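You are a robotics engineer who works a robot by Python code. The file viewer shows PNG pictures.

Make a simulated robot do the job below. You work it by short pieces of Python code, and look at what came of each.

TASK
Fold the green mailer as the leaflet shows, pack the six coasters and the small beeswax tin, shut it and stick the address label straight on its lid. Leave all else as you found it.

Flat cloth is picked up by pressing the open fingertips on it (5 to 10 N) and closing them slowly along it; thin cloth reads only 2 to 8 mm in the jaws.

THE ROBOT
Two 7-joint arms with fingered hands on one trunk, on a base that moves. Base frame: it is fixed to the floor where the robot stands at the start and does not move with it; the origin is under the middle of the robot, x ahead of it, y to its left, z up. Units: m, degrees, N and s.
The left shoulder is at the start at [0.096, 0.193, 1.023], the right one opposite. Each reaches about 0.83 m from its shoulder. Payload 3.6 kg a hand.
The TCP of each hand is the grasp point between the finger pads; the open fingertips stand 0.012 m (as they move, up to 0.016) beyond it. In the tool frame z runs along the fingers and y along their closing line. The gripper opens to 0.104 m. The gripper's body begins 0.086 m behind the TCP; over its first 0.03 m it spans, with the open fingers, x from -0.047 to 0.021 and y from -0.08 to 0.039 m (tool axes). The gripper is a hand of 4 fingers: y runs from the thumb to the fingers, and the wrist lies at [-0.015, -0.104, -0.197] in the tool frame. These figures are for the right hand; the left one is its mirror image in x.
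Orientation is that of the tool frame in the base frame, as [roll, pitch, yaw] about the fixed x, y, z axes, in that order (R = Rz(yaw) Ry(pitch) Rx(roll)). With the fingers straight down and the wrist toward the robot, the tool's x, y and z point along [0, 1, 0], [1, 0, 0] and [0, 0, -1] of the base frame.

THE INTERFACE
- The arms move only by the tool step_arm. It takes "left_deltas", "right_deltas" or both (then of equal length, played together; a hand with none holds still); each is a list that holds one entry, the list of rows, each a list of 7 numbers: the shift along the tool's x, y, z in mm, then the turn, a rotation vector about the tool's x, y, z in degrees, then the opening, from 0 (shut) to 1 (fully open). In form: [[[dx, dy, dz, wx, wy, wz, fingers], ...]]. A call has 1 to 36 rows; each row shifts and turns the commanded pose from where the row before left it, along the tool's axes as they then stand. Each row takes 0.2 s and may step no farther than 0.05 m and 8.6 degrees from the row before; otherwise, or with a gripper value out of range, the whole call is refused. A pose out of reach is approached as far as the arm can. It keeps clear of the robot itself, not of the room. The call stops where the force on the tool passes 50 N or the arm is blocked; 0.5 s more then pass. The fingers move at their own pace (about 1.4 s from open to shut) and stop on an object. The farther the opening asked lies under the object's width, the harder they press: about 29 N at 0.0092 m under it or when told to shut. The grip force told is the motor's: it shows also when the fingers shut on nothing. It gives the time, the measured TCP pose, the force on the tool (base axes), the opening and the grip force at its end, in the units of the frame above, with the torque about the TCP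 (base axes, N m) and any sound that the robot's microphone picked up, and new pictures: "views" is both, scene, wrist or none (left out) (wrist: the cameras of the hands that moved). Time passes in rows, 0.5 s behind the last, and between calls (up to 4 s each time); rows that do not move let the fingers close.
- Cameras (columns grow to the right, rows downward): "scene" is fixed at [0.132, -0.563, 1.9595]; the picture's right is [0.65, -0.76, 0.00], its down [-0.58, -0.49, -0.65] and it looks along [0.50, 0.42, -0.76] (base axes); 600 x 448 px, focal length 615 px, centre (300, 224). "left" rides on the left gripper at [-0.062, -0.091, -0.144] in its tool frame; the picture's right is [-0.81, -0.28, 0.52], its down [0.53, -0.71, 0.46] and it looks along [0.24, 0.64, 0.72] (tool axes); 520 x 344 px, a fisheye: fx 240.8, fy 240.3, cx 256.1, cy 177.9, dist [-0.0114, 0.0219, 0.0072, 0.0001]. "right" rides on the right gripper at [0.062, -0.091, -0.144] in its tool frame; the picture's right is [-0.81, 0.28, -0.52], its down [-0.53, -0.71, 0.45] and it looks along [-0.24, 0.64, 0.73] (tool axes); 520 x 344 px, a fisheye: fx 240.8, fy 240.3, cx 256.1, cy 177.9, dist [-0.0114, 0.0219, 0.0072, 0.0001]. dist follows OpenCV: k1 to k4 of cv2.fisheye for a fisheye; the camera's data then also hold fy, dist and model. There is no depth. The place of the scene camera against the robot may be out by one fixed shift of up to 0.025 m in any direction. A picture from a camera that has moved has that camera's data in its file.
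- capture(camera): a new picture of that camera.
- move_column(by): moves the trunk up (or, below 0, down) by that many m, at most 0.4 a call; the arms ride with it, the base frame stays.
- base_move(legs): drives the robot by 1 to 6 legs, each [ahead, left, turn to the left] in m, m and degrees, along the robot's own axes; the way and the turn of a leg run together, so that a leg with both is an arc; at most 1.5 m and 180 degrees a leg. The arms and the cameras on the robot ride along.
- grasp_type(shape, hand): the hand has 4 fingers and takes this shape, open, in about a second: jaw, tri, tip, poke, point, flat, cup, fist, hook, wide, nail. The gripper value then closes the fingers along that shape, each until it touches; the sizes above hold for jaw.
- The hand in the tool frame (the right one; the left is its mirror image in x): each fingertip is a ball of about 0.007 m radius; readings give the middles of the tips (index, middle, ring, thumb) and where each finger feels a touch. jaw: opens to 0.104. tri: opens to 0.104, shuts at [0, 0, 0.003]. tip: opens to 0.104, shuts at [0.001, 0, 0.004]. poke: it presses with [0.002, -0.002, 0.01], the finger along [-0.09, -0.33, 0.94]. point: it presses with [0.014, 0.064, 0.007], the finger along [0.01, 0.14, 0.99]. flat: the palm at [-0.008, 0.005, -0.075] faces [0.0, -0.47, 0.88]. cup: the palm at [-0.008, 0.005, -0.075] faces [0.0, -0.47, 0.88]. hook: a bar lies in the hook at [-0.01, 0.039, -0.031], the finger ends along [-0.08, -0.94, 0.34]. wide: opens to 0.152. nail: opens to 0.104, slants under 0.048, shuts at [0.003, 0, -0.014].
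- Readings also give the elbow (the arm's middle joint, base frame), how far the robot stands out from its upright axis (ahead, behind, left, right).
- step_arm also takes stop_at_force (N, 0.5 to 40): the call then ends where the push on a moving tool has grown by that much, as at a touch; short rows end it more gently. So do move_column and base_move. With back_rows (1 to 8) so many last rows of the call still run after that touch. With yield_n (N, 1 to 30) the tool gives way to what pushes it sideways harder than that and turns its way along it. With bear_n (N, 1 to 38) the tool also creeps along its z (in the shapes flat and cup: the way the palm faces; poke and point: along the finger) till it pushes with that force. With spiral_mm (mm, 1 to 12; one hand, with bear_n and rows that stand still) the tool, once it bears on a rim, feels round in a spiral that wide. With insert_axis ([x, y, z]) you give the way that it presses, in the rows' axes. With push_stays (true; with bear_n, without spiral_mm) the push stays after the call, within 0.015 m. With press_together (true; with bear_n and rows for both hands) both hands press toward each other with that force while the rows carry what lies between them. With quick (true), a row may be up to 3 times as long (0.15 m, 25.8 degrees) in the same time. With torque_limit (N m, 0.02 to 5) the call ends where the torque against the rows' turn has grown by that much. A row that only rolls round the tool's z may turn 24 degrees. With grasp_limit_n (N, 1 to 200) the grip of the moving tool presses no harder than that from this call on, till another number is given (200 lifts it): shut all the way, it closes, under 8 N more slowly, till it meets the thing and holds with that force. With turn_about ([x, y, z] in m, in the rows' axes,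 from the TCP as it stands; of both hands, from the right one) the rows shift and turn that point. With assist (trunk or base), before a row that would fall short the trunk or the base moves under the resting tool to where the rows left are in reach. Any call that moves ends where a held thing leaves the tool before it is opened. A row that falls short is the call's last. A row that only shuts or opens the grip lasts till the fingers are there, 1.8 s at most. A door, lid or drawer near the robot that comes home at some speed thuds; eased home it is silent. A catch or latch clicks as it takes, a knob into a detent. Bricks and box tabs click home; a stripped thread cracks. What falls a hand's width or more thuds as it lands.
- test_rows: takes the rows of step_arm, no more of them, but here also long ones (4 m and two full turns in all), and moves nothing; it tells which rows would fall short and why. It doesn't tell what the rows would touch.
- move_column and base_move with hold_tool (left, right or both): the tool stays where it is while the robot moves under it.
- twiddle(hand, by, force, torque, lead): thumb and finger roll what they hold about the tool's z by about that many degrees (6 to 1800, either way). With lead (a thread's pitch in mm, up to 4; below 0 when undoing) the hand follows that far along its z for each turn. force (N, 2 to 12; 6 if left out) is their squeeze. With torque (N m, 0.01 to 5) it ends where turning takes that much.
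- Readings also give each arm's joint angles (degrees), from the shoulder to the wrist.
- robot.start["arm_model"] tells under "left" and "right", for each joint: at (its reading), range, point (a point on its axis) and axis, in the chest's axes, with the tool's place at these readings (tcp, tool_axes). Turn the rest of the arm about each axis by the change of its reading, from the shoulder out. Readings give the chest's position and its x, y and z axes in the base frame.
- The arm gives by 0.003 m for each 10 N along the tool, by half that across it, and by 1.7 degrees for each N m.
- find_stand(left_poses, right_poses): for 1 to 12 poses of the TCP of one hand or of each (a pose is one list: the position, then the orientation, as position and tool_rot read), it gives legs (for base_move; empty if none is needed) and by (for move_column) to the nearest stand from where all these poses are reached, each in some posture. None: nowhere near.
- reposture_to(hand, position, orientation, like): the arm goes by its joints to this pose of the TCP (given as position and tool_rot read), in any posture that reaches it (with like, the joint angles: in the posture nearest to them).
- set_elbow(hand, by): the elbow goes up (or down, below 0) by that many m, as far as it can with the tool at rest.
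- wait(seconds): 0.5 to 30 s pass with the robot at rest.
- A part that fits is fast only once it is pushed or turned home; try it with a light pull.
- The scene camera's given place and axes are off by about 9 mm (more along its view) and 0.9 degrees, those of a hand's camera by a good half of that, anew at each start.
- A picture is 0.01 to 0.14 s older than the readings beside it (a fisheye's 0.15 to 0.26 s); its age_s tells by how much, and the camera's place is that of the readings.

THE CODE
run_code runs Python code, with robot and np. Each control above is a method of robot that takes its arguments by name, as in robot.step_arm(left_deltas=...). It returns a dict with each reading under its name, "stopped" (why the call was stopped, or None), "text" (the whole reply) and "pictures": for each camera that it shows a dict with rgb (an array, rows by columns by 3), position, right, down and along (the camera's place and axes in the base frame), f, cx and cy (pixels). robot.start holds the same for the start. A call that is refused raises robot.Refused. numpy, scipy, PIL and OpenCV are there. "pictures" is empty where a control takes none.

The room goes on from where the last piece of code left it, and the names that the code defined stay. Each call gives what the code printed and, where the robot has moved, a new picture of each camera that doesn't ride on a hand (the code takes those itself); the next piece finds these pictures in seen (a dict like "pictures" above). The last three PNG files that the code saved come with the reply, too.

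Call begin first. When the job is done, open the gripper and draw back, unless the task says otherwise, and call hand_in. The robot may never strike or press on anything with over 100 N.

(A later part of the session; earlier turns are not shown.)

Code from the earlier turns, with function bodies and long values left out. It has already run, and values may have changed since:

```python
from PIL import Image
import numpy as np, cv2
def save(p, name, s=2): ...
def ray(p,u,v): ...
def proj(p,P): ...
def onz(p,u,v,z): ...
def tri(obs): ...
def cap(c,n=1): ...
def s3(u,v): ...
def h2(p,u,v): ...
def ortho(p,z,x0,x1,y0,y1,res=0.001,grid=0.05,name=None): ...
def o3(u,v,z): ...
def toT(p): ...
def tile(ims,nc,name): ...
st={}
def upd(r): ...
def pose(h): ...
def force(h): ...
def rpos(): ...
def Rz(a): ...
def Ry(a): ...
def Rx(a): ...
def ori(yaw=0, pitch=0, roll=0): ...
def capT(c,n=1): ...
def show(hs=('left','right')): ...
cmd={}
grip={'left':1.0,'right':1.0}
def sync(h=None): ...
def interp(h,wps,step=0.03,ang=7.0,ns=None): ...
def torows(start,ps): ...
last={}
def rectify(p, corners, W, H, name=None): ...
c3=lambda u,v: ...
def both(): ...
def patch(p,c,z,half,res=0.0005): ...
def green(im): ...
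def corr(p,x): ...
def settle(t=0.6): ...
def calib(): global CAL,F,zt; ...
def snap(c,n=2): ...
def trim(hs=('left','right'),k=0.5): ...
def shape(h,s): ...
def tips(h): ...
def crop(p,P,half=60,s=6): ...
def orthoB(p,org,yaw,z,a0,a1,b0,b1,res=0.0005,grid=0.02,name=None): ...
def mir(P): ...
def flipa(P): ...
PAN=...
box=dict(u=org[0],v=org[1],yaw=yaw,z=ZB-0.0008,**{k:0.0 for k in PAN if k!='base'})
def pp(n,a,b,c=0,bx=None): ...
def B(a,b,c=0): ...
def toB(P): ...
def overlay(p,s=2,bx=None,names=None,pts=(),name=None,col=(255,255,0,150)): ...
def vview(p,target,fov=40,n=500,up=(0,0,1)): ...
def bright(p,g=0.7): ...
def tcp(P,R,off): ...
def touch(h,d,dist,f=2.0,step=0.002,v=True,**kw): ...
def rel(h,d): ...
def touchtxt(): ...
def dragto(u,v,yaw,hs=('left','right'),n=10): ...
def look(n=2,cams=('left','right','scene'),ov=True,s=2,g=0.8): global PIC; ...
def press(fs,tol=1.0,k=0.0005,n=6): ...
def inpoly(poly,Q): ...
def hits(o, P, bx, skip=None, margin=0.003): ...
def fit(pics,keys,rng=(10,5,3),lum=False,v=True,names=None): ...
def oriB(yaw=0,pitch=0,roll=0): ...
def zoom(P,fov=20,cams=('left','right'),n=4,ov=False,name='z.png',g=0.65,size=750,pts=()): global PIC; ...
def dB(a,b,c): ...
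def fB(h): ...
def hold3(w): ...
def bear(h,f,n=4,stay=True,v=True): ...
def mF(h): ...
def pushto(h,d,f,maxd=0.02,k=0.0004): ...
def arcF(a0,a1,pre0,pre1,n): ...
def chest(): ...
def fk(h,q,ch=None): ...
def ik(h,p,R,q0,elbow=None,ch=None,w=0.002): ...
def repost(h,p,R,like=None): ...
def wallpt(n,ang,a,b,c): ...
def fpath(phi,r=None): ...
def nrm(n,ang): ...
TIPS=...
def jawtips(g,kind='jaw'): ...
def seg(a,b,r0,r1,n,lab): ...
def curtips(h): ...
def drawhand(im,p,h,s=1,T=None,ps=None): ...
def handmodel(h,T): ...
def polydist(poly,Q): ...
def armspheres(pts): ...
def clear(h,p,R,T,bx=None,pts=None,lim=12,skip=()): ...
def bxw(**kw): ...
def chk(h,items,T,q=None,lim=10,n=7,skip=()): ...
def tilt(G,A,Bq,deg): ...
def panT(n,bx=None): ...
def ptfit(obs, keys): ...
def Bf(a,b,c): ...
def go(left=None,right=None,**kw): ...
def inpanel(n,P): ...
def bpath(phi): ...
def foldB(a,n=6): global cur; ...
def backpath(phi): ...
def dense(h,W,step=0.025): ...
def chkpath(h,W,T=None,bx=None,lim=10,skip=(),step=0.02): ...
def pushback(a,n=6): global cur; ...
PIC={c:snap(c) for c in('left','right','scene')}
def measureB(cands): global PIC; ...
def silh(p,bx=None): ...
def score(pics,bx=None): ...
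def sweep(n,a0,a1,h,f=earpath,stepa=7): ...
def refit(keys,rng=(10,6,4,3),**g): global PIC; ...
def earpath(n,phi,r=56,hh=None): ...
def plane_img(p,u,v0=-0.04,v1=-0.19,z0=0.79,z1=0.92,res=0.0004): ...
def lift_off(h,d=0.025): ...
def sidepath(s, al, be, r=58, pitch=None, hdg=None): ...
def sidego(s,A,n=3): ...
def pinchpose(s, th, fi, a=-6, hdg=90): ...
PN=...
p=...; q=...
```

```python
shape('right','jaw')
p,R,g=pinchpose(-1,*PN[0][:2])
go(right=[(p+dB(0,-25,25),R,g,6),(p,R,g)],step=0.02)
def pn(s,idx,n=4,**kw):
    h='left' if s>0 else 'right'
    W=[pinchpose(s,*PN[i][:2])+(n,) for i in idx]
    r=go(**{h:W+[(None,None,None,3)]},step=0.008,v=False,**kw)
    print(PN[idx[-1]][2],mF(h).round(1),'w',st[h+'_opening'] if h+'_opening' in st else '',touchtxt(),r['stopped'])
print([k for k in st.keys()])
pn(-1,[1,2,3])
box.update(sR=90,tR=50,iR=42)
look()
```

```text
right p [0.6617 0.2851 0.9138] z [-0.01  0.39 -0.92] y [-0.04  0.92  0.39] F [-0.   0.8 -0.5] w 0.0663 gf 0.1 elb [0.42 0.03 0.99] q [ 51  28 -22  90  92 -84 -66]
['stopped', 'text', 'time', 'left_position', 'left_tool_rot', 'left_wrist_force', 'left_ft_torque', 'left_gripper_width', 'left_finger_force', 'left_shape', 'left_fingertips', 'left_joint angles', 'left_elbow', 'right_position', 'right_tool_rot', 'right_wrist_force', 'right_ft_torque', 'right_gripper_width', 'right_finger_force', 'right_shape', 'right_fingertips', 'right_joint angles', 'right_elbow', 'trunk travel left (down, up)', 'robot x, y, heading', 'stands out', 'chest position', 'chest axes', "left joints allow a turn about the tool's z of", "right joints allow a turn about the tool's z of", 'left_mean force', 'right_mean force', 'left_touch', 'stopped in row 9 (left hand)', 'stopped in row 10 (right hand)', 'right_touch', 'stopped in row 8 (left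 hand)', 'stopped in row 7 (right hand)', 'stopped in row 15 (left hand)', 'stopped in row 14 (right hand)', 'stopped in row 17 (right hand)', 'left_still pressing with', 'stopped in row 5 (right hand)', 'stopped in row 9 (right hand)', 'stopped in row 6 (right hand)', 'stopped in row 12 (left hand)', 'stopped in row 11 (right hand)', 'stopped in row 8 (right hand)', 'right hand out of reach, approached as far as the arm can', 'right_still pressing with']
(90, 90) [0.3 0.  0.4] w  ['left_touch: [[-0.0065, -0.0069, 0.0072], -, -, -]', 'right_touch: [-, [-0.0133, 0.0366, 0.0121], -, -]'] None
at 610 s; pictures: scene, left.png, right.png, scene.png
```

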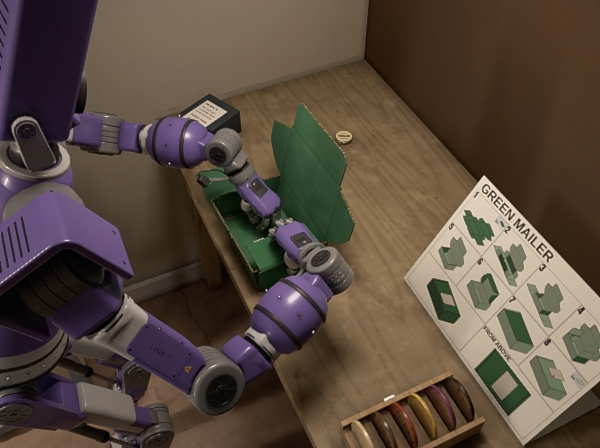

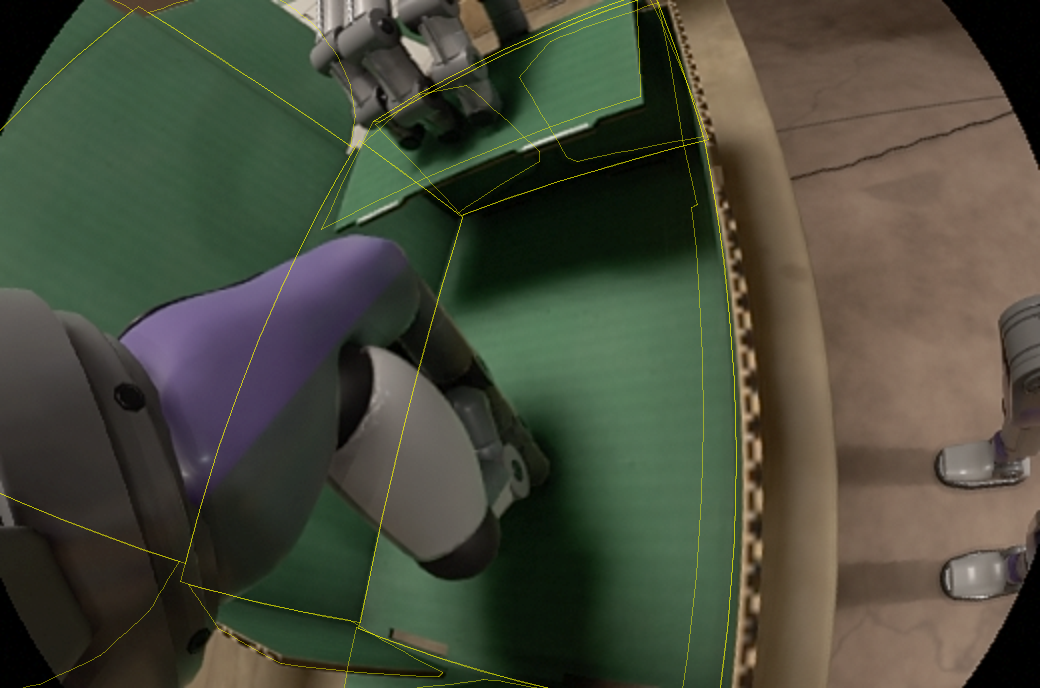

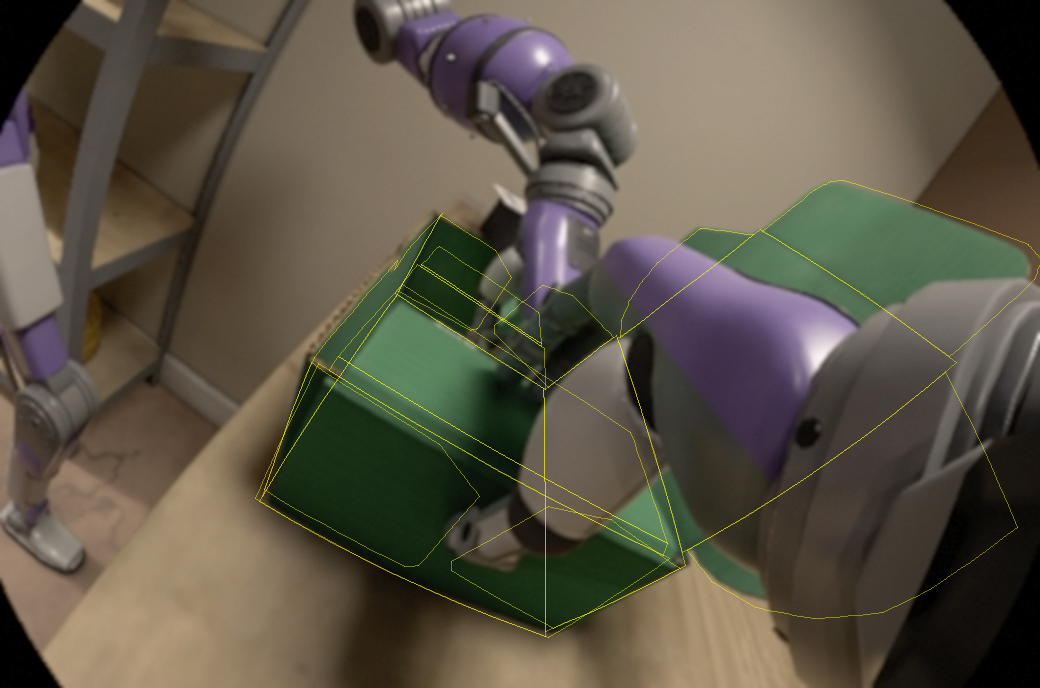

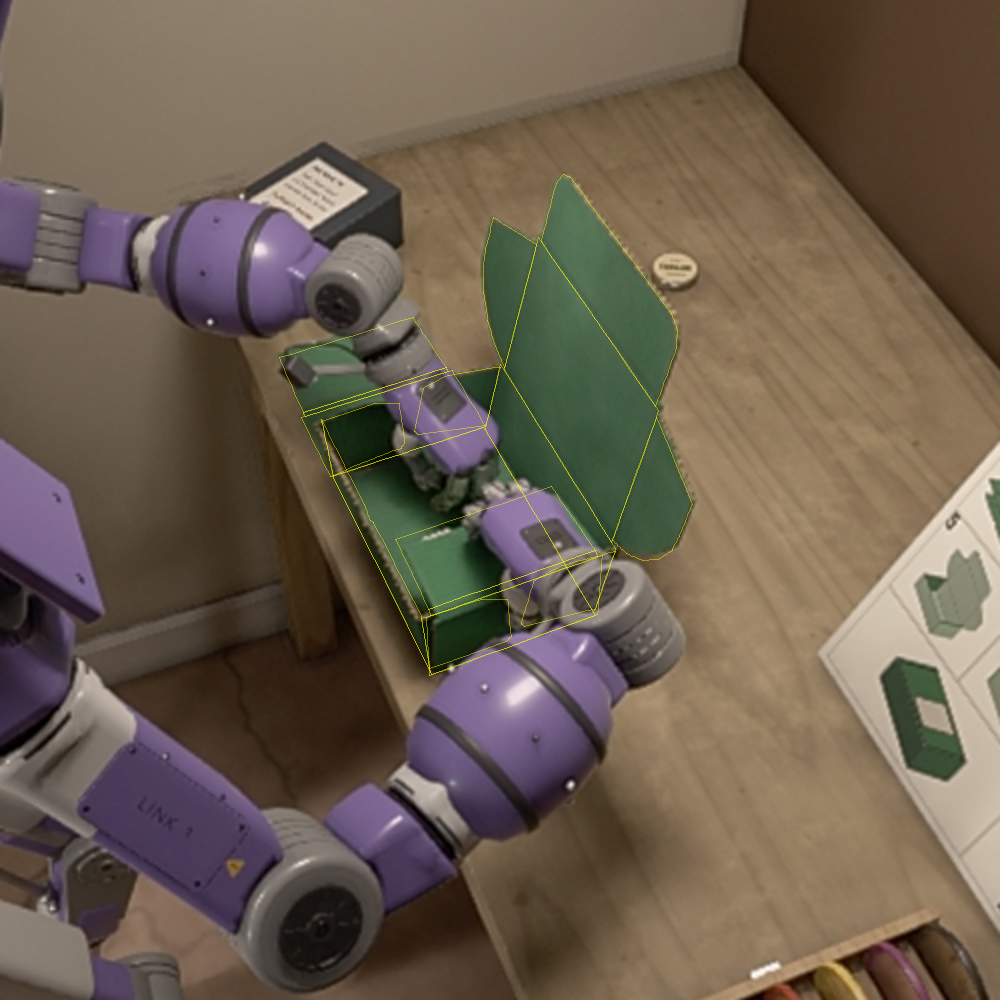

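```python
def pn(s,idx,n=4,**kw):
    h='left' if s>0 else 'right'
    W=[pinchpose(s,*PN[i][:2])+(n,) for i in idx]
    r=go(**{h:W+[(None,None,None,3)]},step=0.008,v=False,**kw)
    print(PN[idx[-1]][2],mF(h).round(1),'w',st[h+'_gripper_width'],'gf',st[h+'_finger_force'],touchtxt(),r['stopped'])
pn(-1,[4]);pn(-1,[5])
box.update(sR=90,tR=70,iR=65)
look()
p=vview(bright(PIC['left'],0.55),B(0,-115,45),60,500);overlay(p,2,names=[],name='left.png');
```

```text
(90, 113) [-0.6  0.1  5. ] w 0.0522 gf 0.1 ['left_touch: [[-0.0064, -0.0072, 0.0076], -, -, -]', 'right_touch: [[0.0058, 0.0314, 0.0073], [-0.0132, 0.0346, 0.0118], -, -]'] None
(90, 135) [-1.9  2.3 23.8] w 0.0496 gf 4.5 ['left_touch: [[-0.0066, -0.0064, 0.0067], -, -, -]', 'right_touch: [[0.0093, 0.0334, 0.0102], [-0.0097, 0.0346, 0.0108], [-0.0313, 0.03, 0.0071], [0.0006, -0.0214, 0.0029]]'] None
at 614 s; pictures: scene, right.png, scene.png, left.png
```

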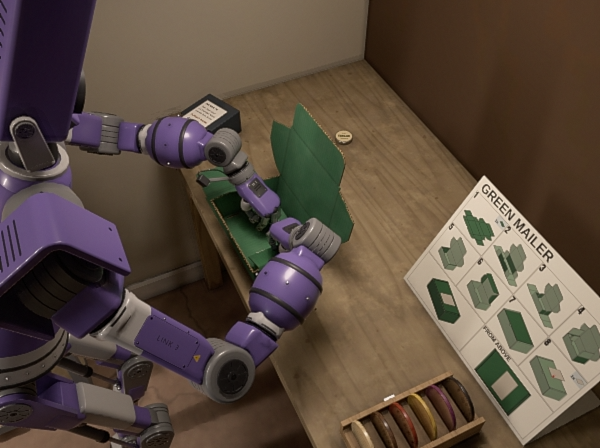

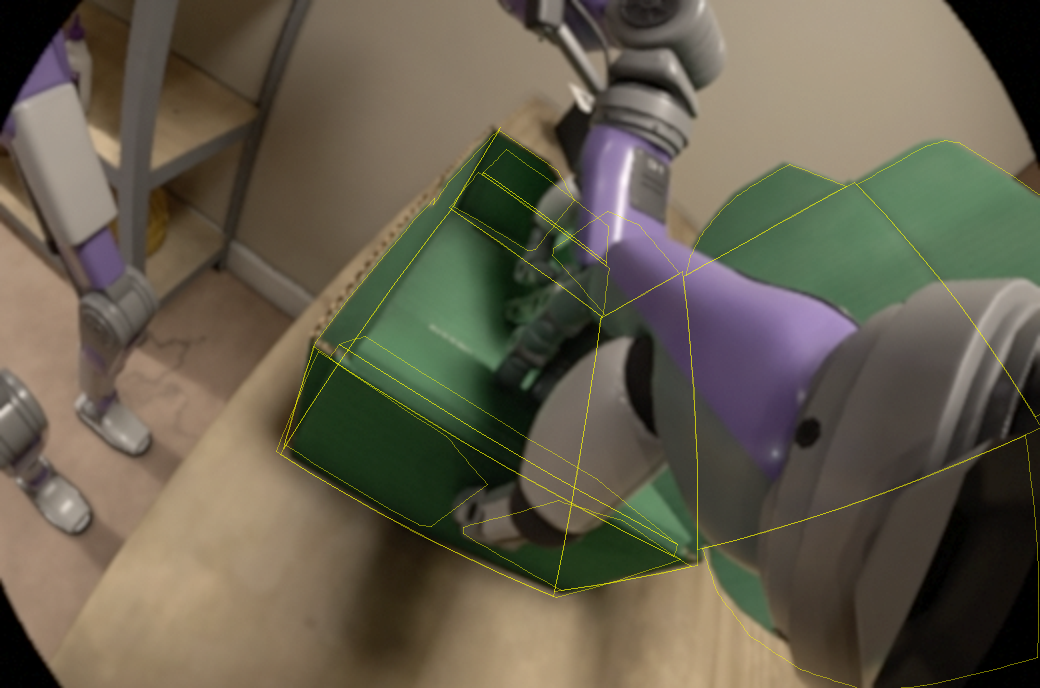

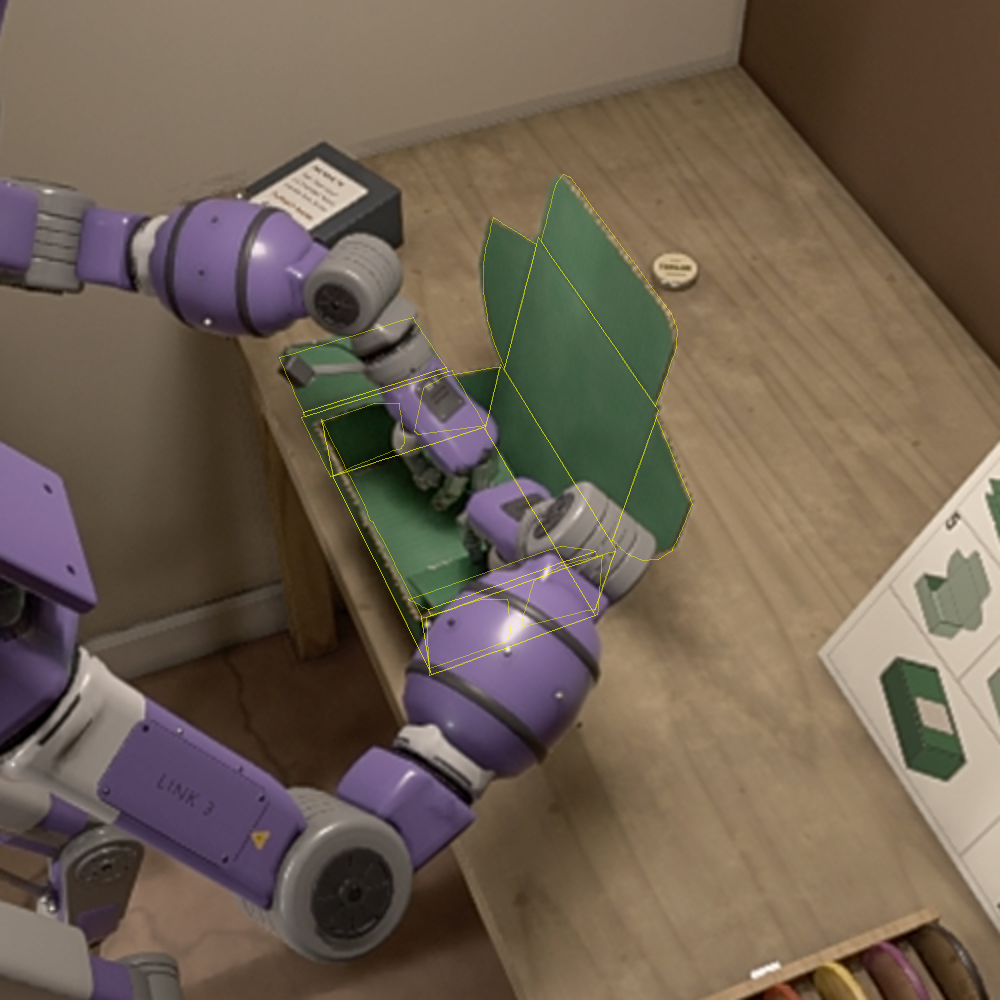

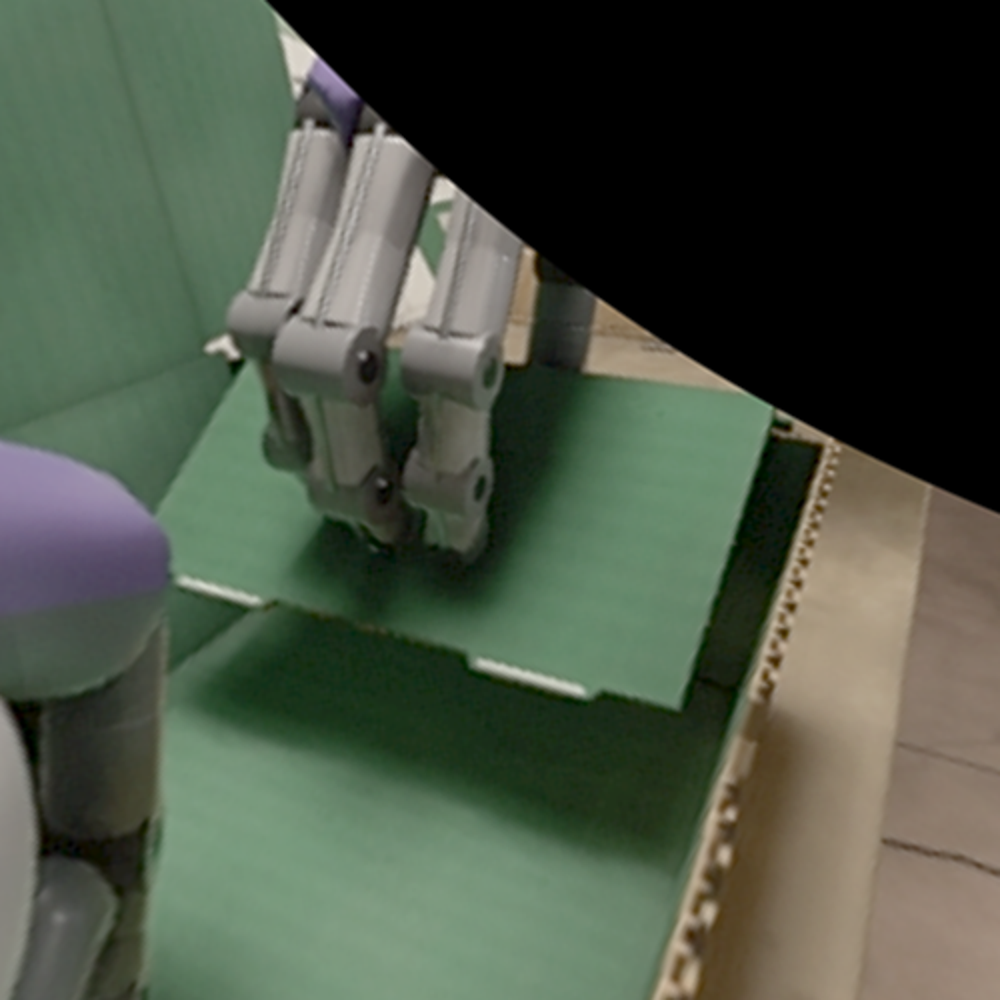

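```python
box.update(sR=89,tR=60,iR=57)
PIC={c:snap(c,4) for c in('left','right')}
p=vview(bright(PIC['right'],0.6),B(-65,-118,75),28,400);a=overlay(p,2,names=[]);b=overlay(p,2,names=['sR','tR','iR','F','eFR'])
im=Image.new('RGB',(1600,800));im.paste(a,(0,0));im.paste(b,(800,0));im.save('a.png')
p=vview(bright(PIC['right'],0.6),B(70,-118,75),28,400);a=overlay(p,2,names=[]);b=overlay(p,2,names=['sR','tR','iR','B','eBR'])
im=Image.new('RGB',(1600,800));im.paste(a,(0,0));im.paste(b,(800,0));im.save('b.png')
p=vview(bright(PIC['left'],0.5),B(-65,-110,70),20,400);a=overlay(p,2,names=[]);p=vview(bright(PIC['left'],0.5),B(75,-110,70),20,400);b=overlay(p,2,names=[])
im=Image.new('RGB',(1600,800));im.paste(a,(0,0));im.paste(b,(800,0));im.save('c.png')
print(toB(PIC['left']['position']),toB(PIC['right']['position']),[toB(t).round(1) for t in tips('right')] if True else '')
```

```text
[-94.9199  86.481  151.6298] [ -63.3696 -206.9339  201.9492] [array([-11.9, -64.2,  62.2]), array([  5.8, -61.8,  63.8]), array([ 21.3, -66.8,  66.2]), array([  -6.5, -125. ,   57.1])]
at 614 s; pictures: a.png, b.png, c.png
```

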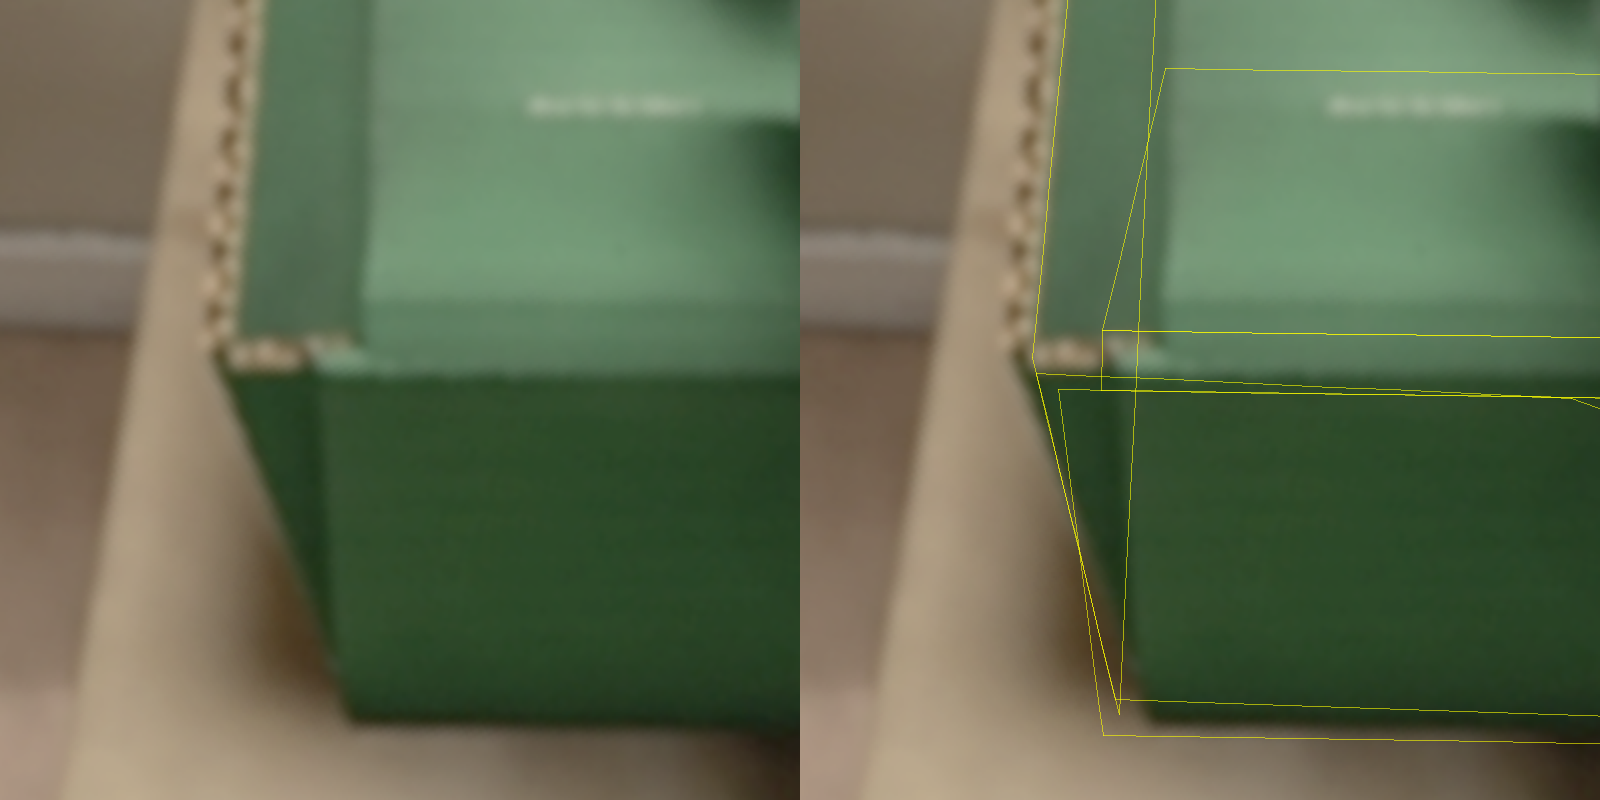

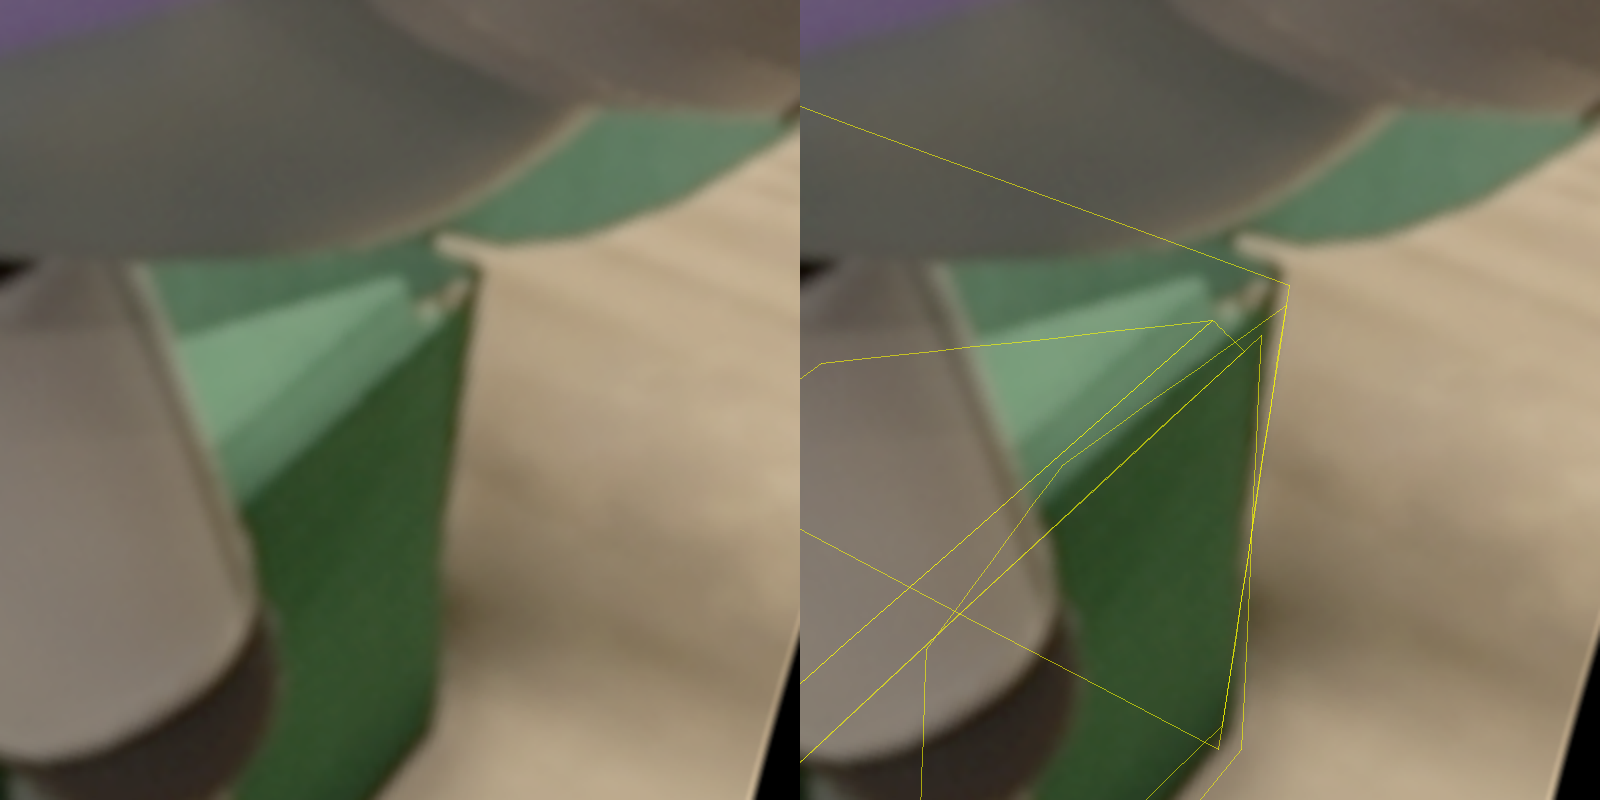

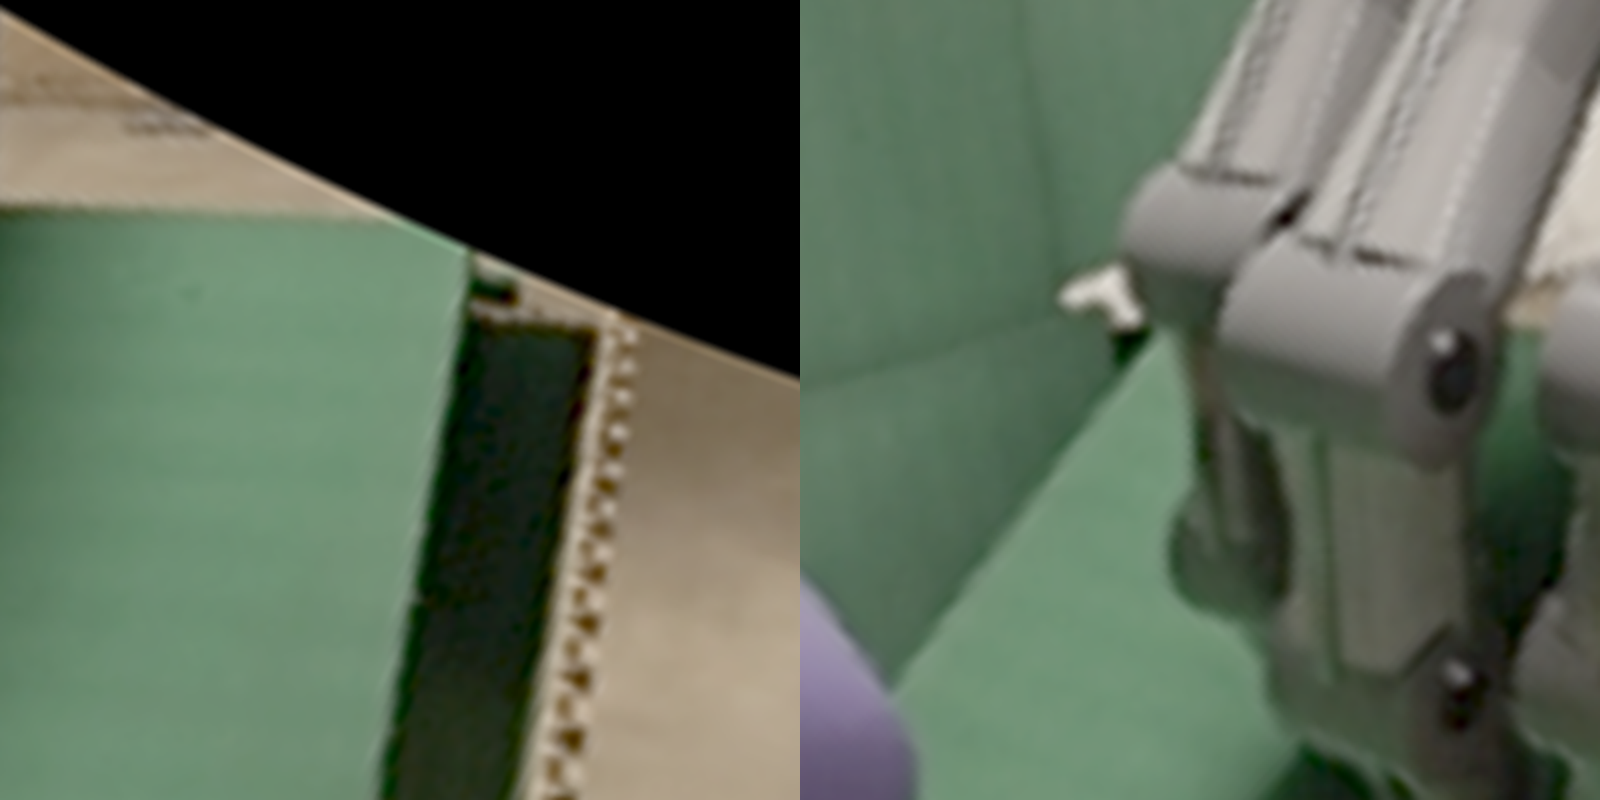

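```python
print(PAN['eBL'][2],PAN['eFR'][2],PAN['sR'][2],PAN['iR'][2])
sync('right');grip['right']=0.47
go(right=[(cmd['right'][0]+dB(0,0,2),None,None,2),(None,None,None,3)],v=False);print(mF('right'),touchtxt())
box.update(F=85.5)
q=None
for hd in (-90,-80):
  for Bv in (78.5,90):
    bx=bxw(B=Bv);p=pp('eBL',138,166,0,bx)
    chk('left',[(f'{hd} {Bv}',p,oriB(hd,0),bx)],jawtips(0.25,'tip'),lim=12)
    chk('left',[(f'{hd} {Bv} roll',p,oriB(hd,0,10),bx)],jawtips(0.25,'tip'),lim=12)
```

```text
[(81, 117.5), (154.5, 117.5), (152, 168), (139.5, 190.5), (86, 190.5), (81, 186)] [(-81, -117.5), (-154.5, -117.5), (-152, -168), (-139.5, -190.5), (-86, -190.5), (-81, -186)] [(-78, -120.5), (78, -120.5), (78, -202.5), (-78, -202.5)] [(-74, -208), (74, -208), (71, -287.5), (-71, -287.5)]
[-2.3124  4.9761 21.82  ] ['left_touch: [[-0.0072, -0.0062, 0.0074], -, -, -]', 'right_touch: [[0.0056, 0.0291, 0.0086], [-0.0096, 0.033, 0.0117], -, -]']
-90 78.5 ikerr 0 [ 61  38 -35  83 -97  83 115] elb [0.43 0.73 1.04] eBL/middle:8 eBL/ring:11 eBL/indextip:12
-90 78.5 roll ikerr 0 [ 56  43 -35  93 -99  73 114] elb [0.41 0.75 1.04] eBL/middle:9 eBL/indextip:12
-90 90 ikerr 0 [ 59  40 -35  86 -97  81 116] elb [0.42 0.74 1.04] wL/cuff:1 wL/palm:1 lid/palm:3 eBL/ring:5 eBL/middle:7 lid/ring:9 eBL/indextip:12
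-90 90 roll ikerr 0 [ 54  44 -35  95 -99  72 115] elb [0.4  0.76 1.04] eBL/middle:8 eBL/ring:10 eBL/indextip:12
-80 78.5 ikerr 0 [ 59  41 -35  88 -99  77 126] elb [0.42 0.74 1.04] eBL/middle:8 eBL/ring:10 eBL/indextip:11 eBL/thumbtip:12
-80 78.5 roll ikerr 0 [  54   45  -36   98 -104   67  127] elb [0.39 0.76 1.04] eBL/middle:9 eBL/indextip:11 eBL/thumb:12 eBL/thumbtip:12
-80 90 ikerr 0 [ 56  42 -35  91 -99  75 127] elb [0.41 0.75 1.04] wL/palm:1 lid/palm:2 eBL/ring:5 eBL/middle:6 lid/ring:6 wL/ring:7 B/ring:10
-80 90 roll ikerr 0 [  52   47  -36  100 -105   66  127] elb [0.38 0.77 1.04] eBL/middle:8 eBL/ring:10 eBL/indextip:11 eBL/thumb:12 eBL/thumbtip:12
at 615 s; pictures: scene
```

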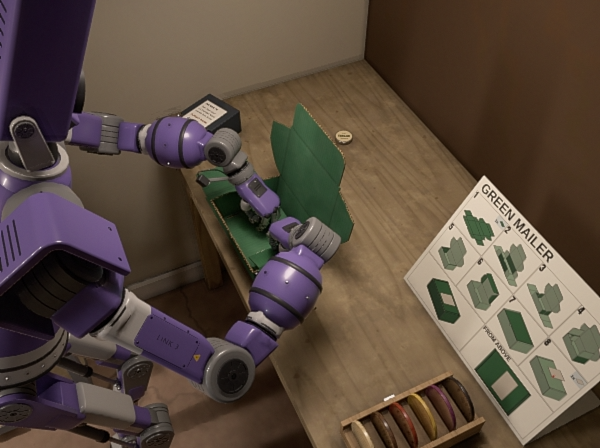

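```python
for i in range(4):
    go(right=[(cmd['right'][0]+dB(0,0,3),None,None,1),(None,None,None,3)],v=False);f=mF('right');print(f.round(1),touchtxt())
    if f[2]<9: break
lift_off('left',0.03)
p,R=pose('left')
go(left=[(B(-5,55,115),R)],step=0.02)
shape('left','tip')
print(mF('right'))
refit(['u','v','yaw','B','eBL'])
overlay(bright(PIC['left'],0.7),2,name='left.png');overlay(bright(PIC['right'],0.7),2,name='right.png');
```

```text
[-2.5  7.5 17.6] ['left_touch: [[-0.0068, -0.0056, 0.0084], -, -, -]', 'right_touch: [[0.0059, 0.0274, 0.0081], [-0.01, 0.0312, 0.0126], -, -]']
[-0.8  7.5 13.1] ['left_touch: [[-0.0069, -0.0059, 0.0083], -, -, -]', 'right_touch: [[0.0065, 0.0269, 0.0089], [-0.0102, 0.0313, 0.0126], -, -]']
[0.4 8.  7.6] ['left_touch: [[-0.0075, -0.0068, 0.007], -, -, -]', 'right_touch: [-, [-0.0109, 0.0307, 0.0114], -, -]']
left p [0.6538 0.475  0.9171] z [-0.    0.01 -1.  ] y [ 0.52 -0.86 -0.01] F [-0.9  0.5 -1.1] w 0.0 gf 0.0 elb [0.4  0.75 1.03] q [  55   43  -37  115 -116   73  167]
  err left [0.2525 1.7346 1.1   ] 0.1
[0.3901 8.0309 7.58  ]
fit {'u': 0.6603, 'v': 0.4135, 'yaw': 2.6, 'B': 78.7, 'eBL': 92.9} n 288 med 0.86 {'B': 12, 'eBL': 18}
at 625 s; pictures: scene, left.png, right.png
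```

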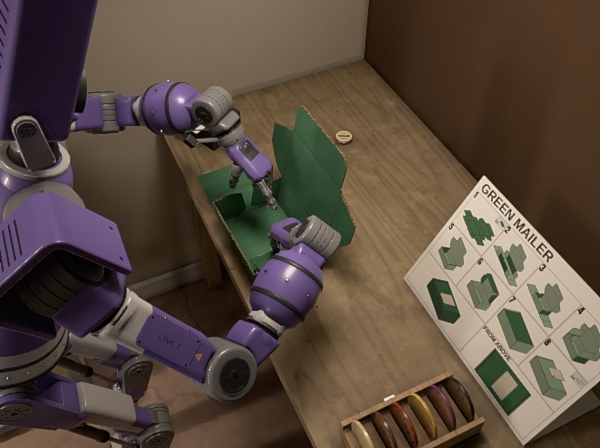

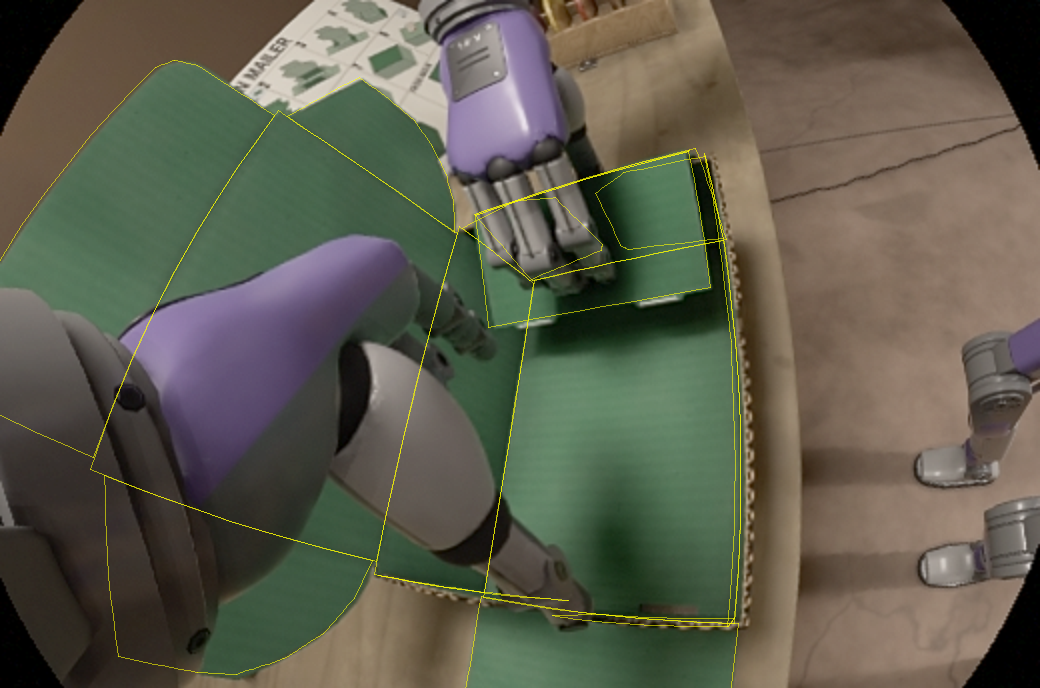

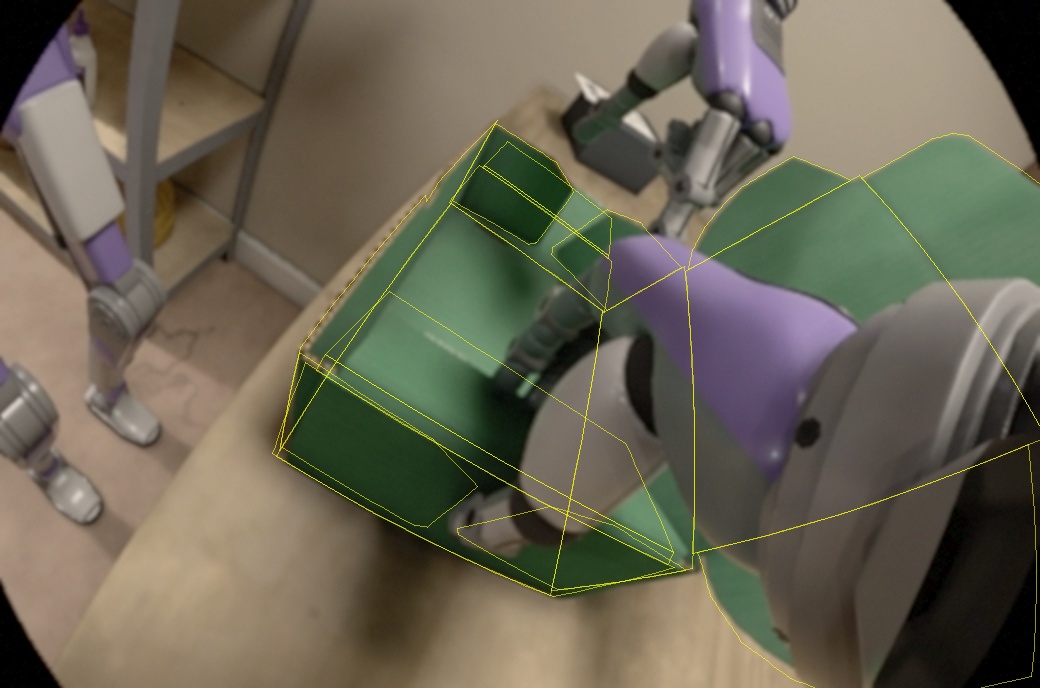

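```python
box.update(eBL=90)
Rp=oriB(-88,0,8)
p=pp('eBL',138,166,0)
print(toB(p))
go(left=[(p+dB(0,0,45),Rp,0.3,6),(p,Rp,0.3)],step=0.015)
print(touchtxt())
go(left=[(None,None,0.0,6),(None,None,0,3)],grasp_limit_n=15)
print(touchtxt(),mF('left'),mF('right') if 'right_mean force' in last['r'] else '')
look()
```

```text
[ 40.5527 117.5     70.2833]
left p [0.6962 0.533  0.8713] z [ 0.14  0.   -0.99] y [ 0.07 -1.    0.01] F [-0.3  0.2 -0.7] w 0.0299 gf 0.0 elb [0.41 0.76 1.04] q [ 58  43 -37  93 -99  72 118]
['right_touch: [-, [-0.0105, 0.0295, 0.0124], -, [0.0005, -0.0265, 0.0024]]']
left p [0.696  0.5346 0.8723] z [ 0.15  0.   -0.99] y [ 0.07 -1.    0.01] F [ 1.7  1.6 -0.8] w 0.0099 gf 15.1 elb [0.41 0.76 1.04] q [ 58  43 -37  93 -99  72 118]
  err left [0.5217 1.8694 1.0167] 0.7
['left_touch: [[-0.0037, 0.0014, 0.0017], -, -, [0.0, -0.0009, 0.0016]]', 'right_touch: [-, [-0.0122, 0.0302, 0.0127], -, [-0.0001, -0.0257, 0.0029]]'] [0.3228 0.1621 0.01  ] [ 0.2022 -0.9857  6.28  ]
at 634 s; pictures: scene, left.png, right.png, scene.png
```

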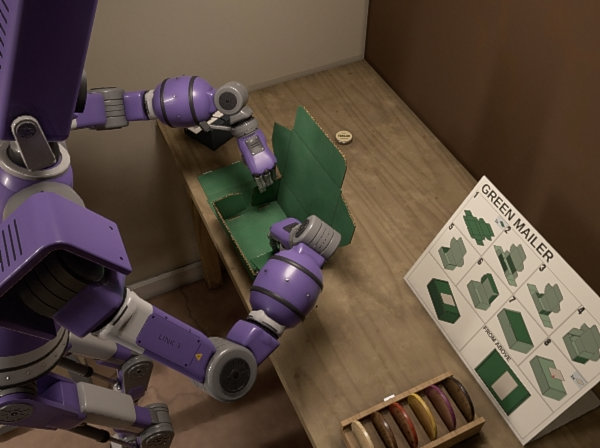

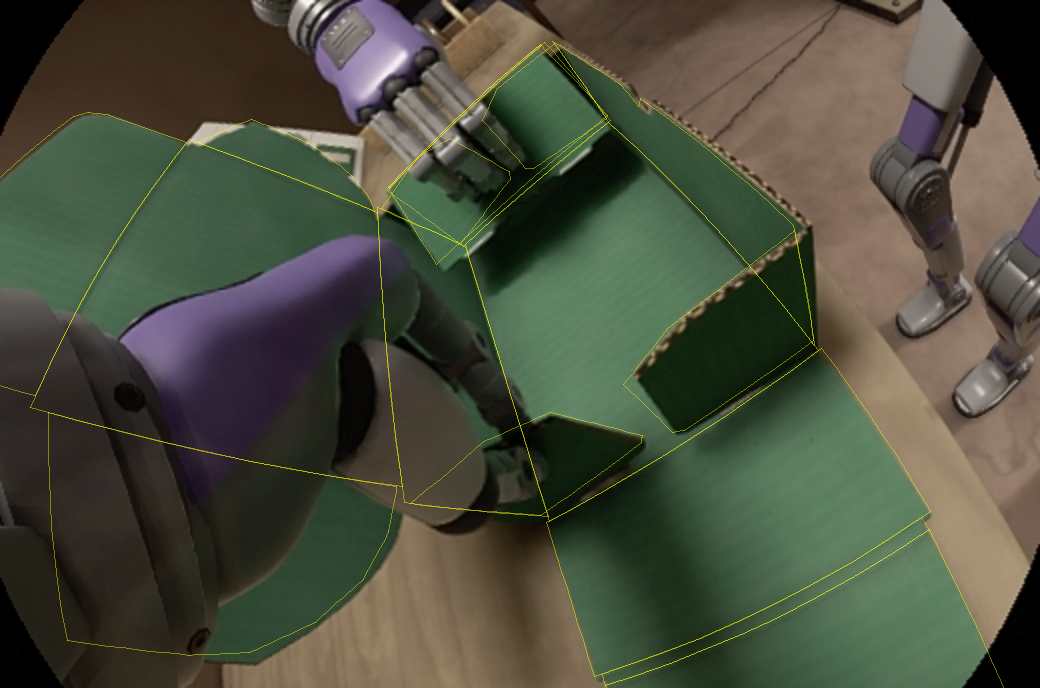

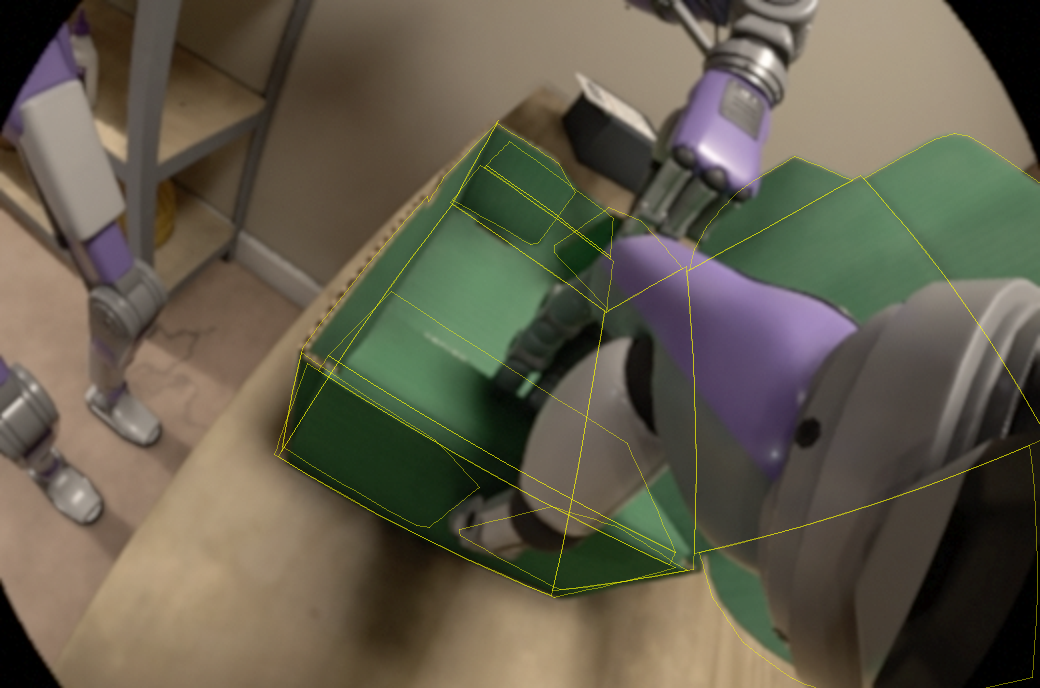

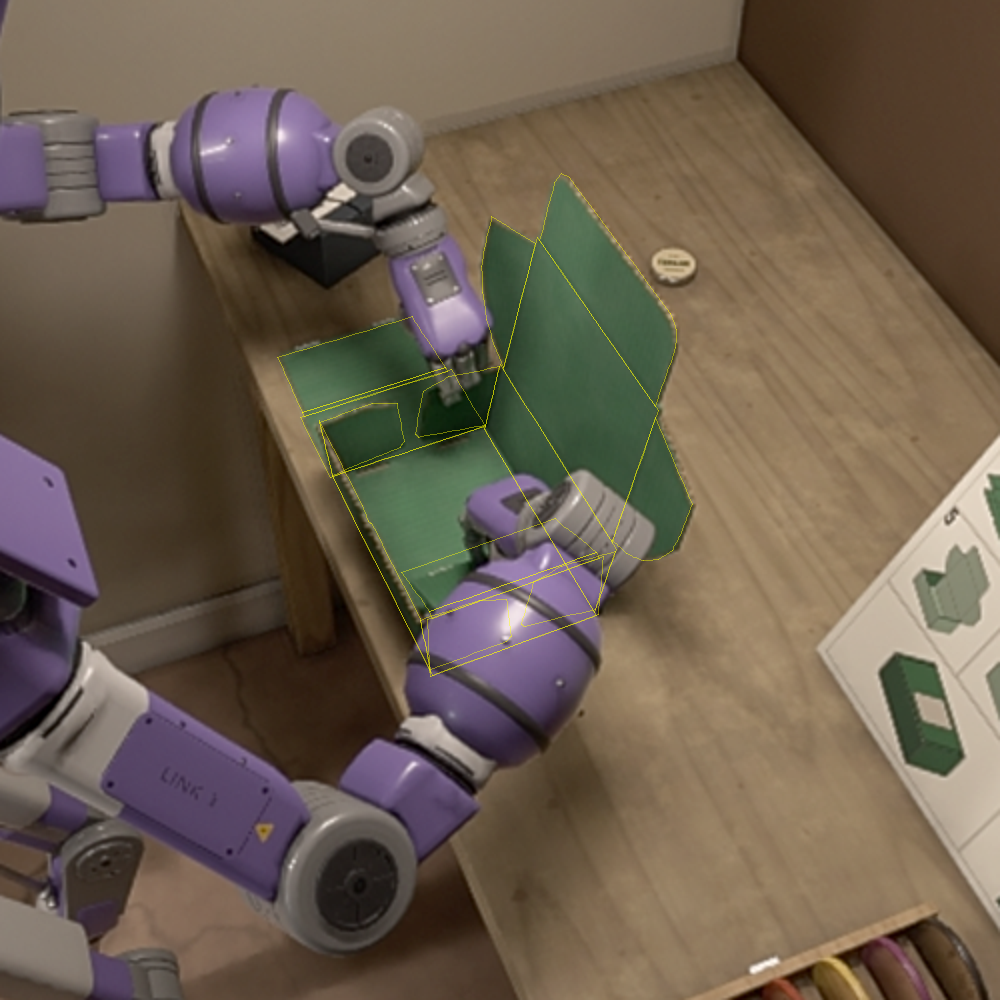

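```python
P0=(cmd['left'][0].copy(),cmd['left'][1].copy());A1,A2=B(76,-100,0),B(76,100,0)
x=tilt(P0,A1,A2,-10);print(toB(x[0]))
sg=-1 if toB(x[0])[0]<toB(P0[0])[0] else 1
for d in (4,8,11):
    x=tilt(P0,A1,A2,sg*d)
    go(left=[(x[0],x[1],None,2),(None,None,None,3)],v=False);print(d,mF('left').round(1),mF('right').round(1),toB(pose('left')[0]).round(1))
refit(['u','v','yaw','B','F'],B=88)
overlay(bright(PIC['left'],0.7),2,name='left.png');overlay(bright(PIC['right'],0.7),2,name='right.png');
```

```text
[ 28.8867 117.5     63.0602]
4 [ 2.9 -0.   2.9] [-0.3 -0.7  6.2] [ 36.5 119.9  71.1]
8 [4.7 0.8 8.1] [-0.4 -0.9  5.2] [ 34.6 118.1  69.7]
11 [-0.4  0.8  3.4] [-0.  -0.8  1. ] [ 28.4 117.1  65. ]
fit {'u': 0.6604, 'v': 0.4155, 'yaw': 3.8, 'B': 89.0, 'F': 82.5} n 288 med 0.62 {'B': 11, 'F': 55}
at 638 s; pictures: scene, left.png, right.png
```

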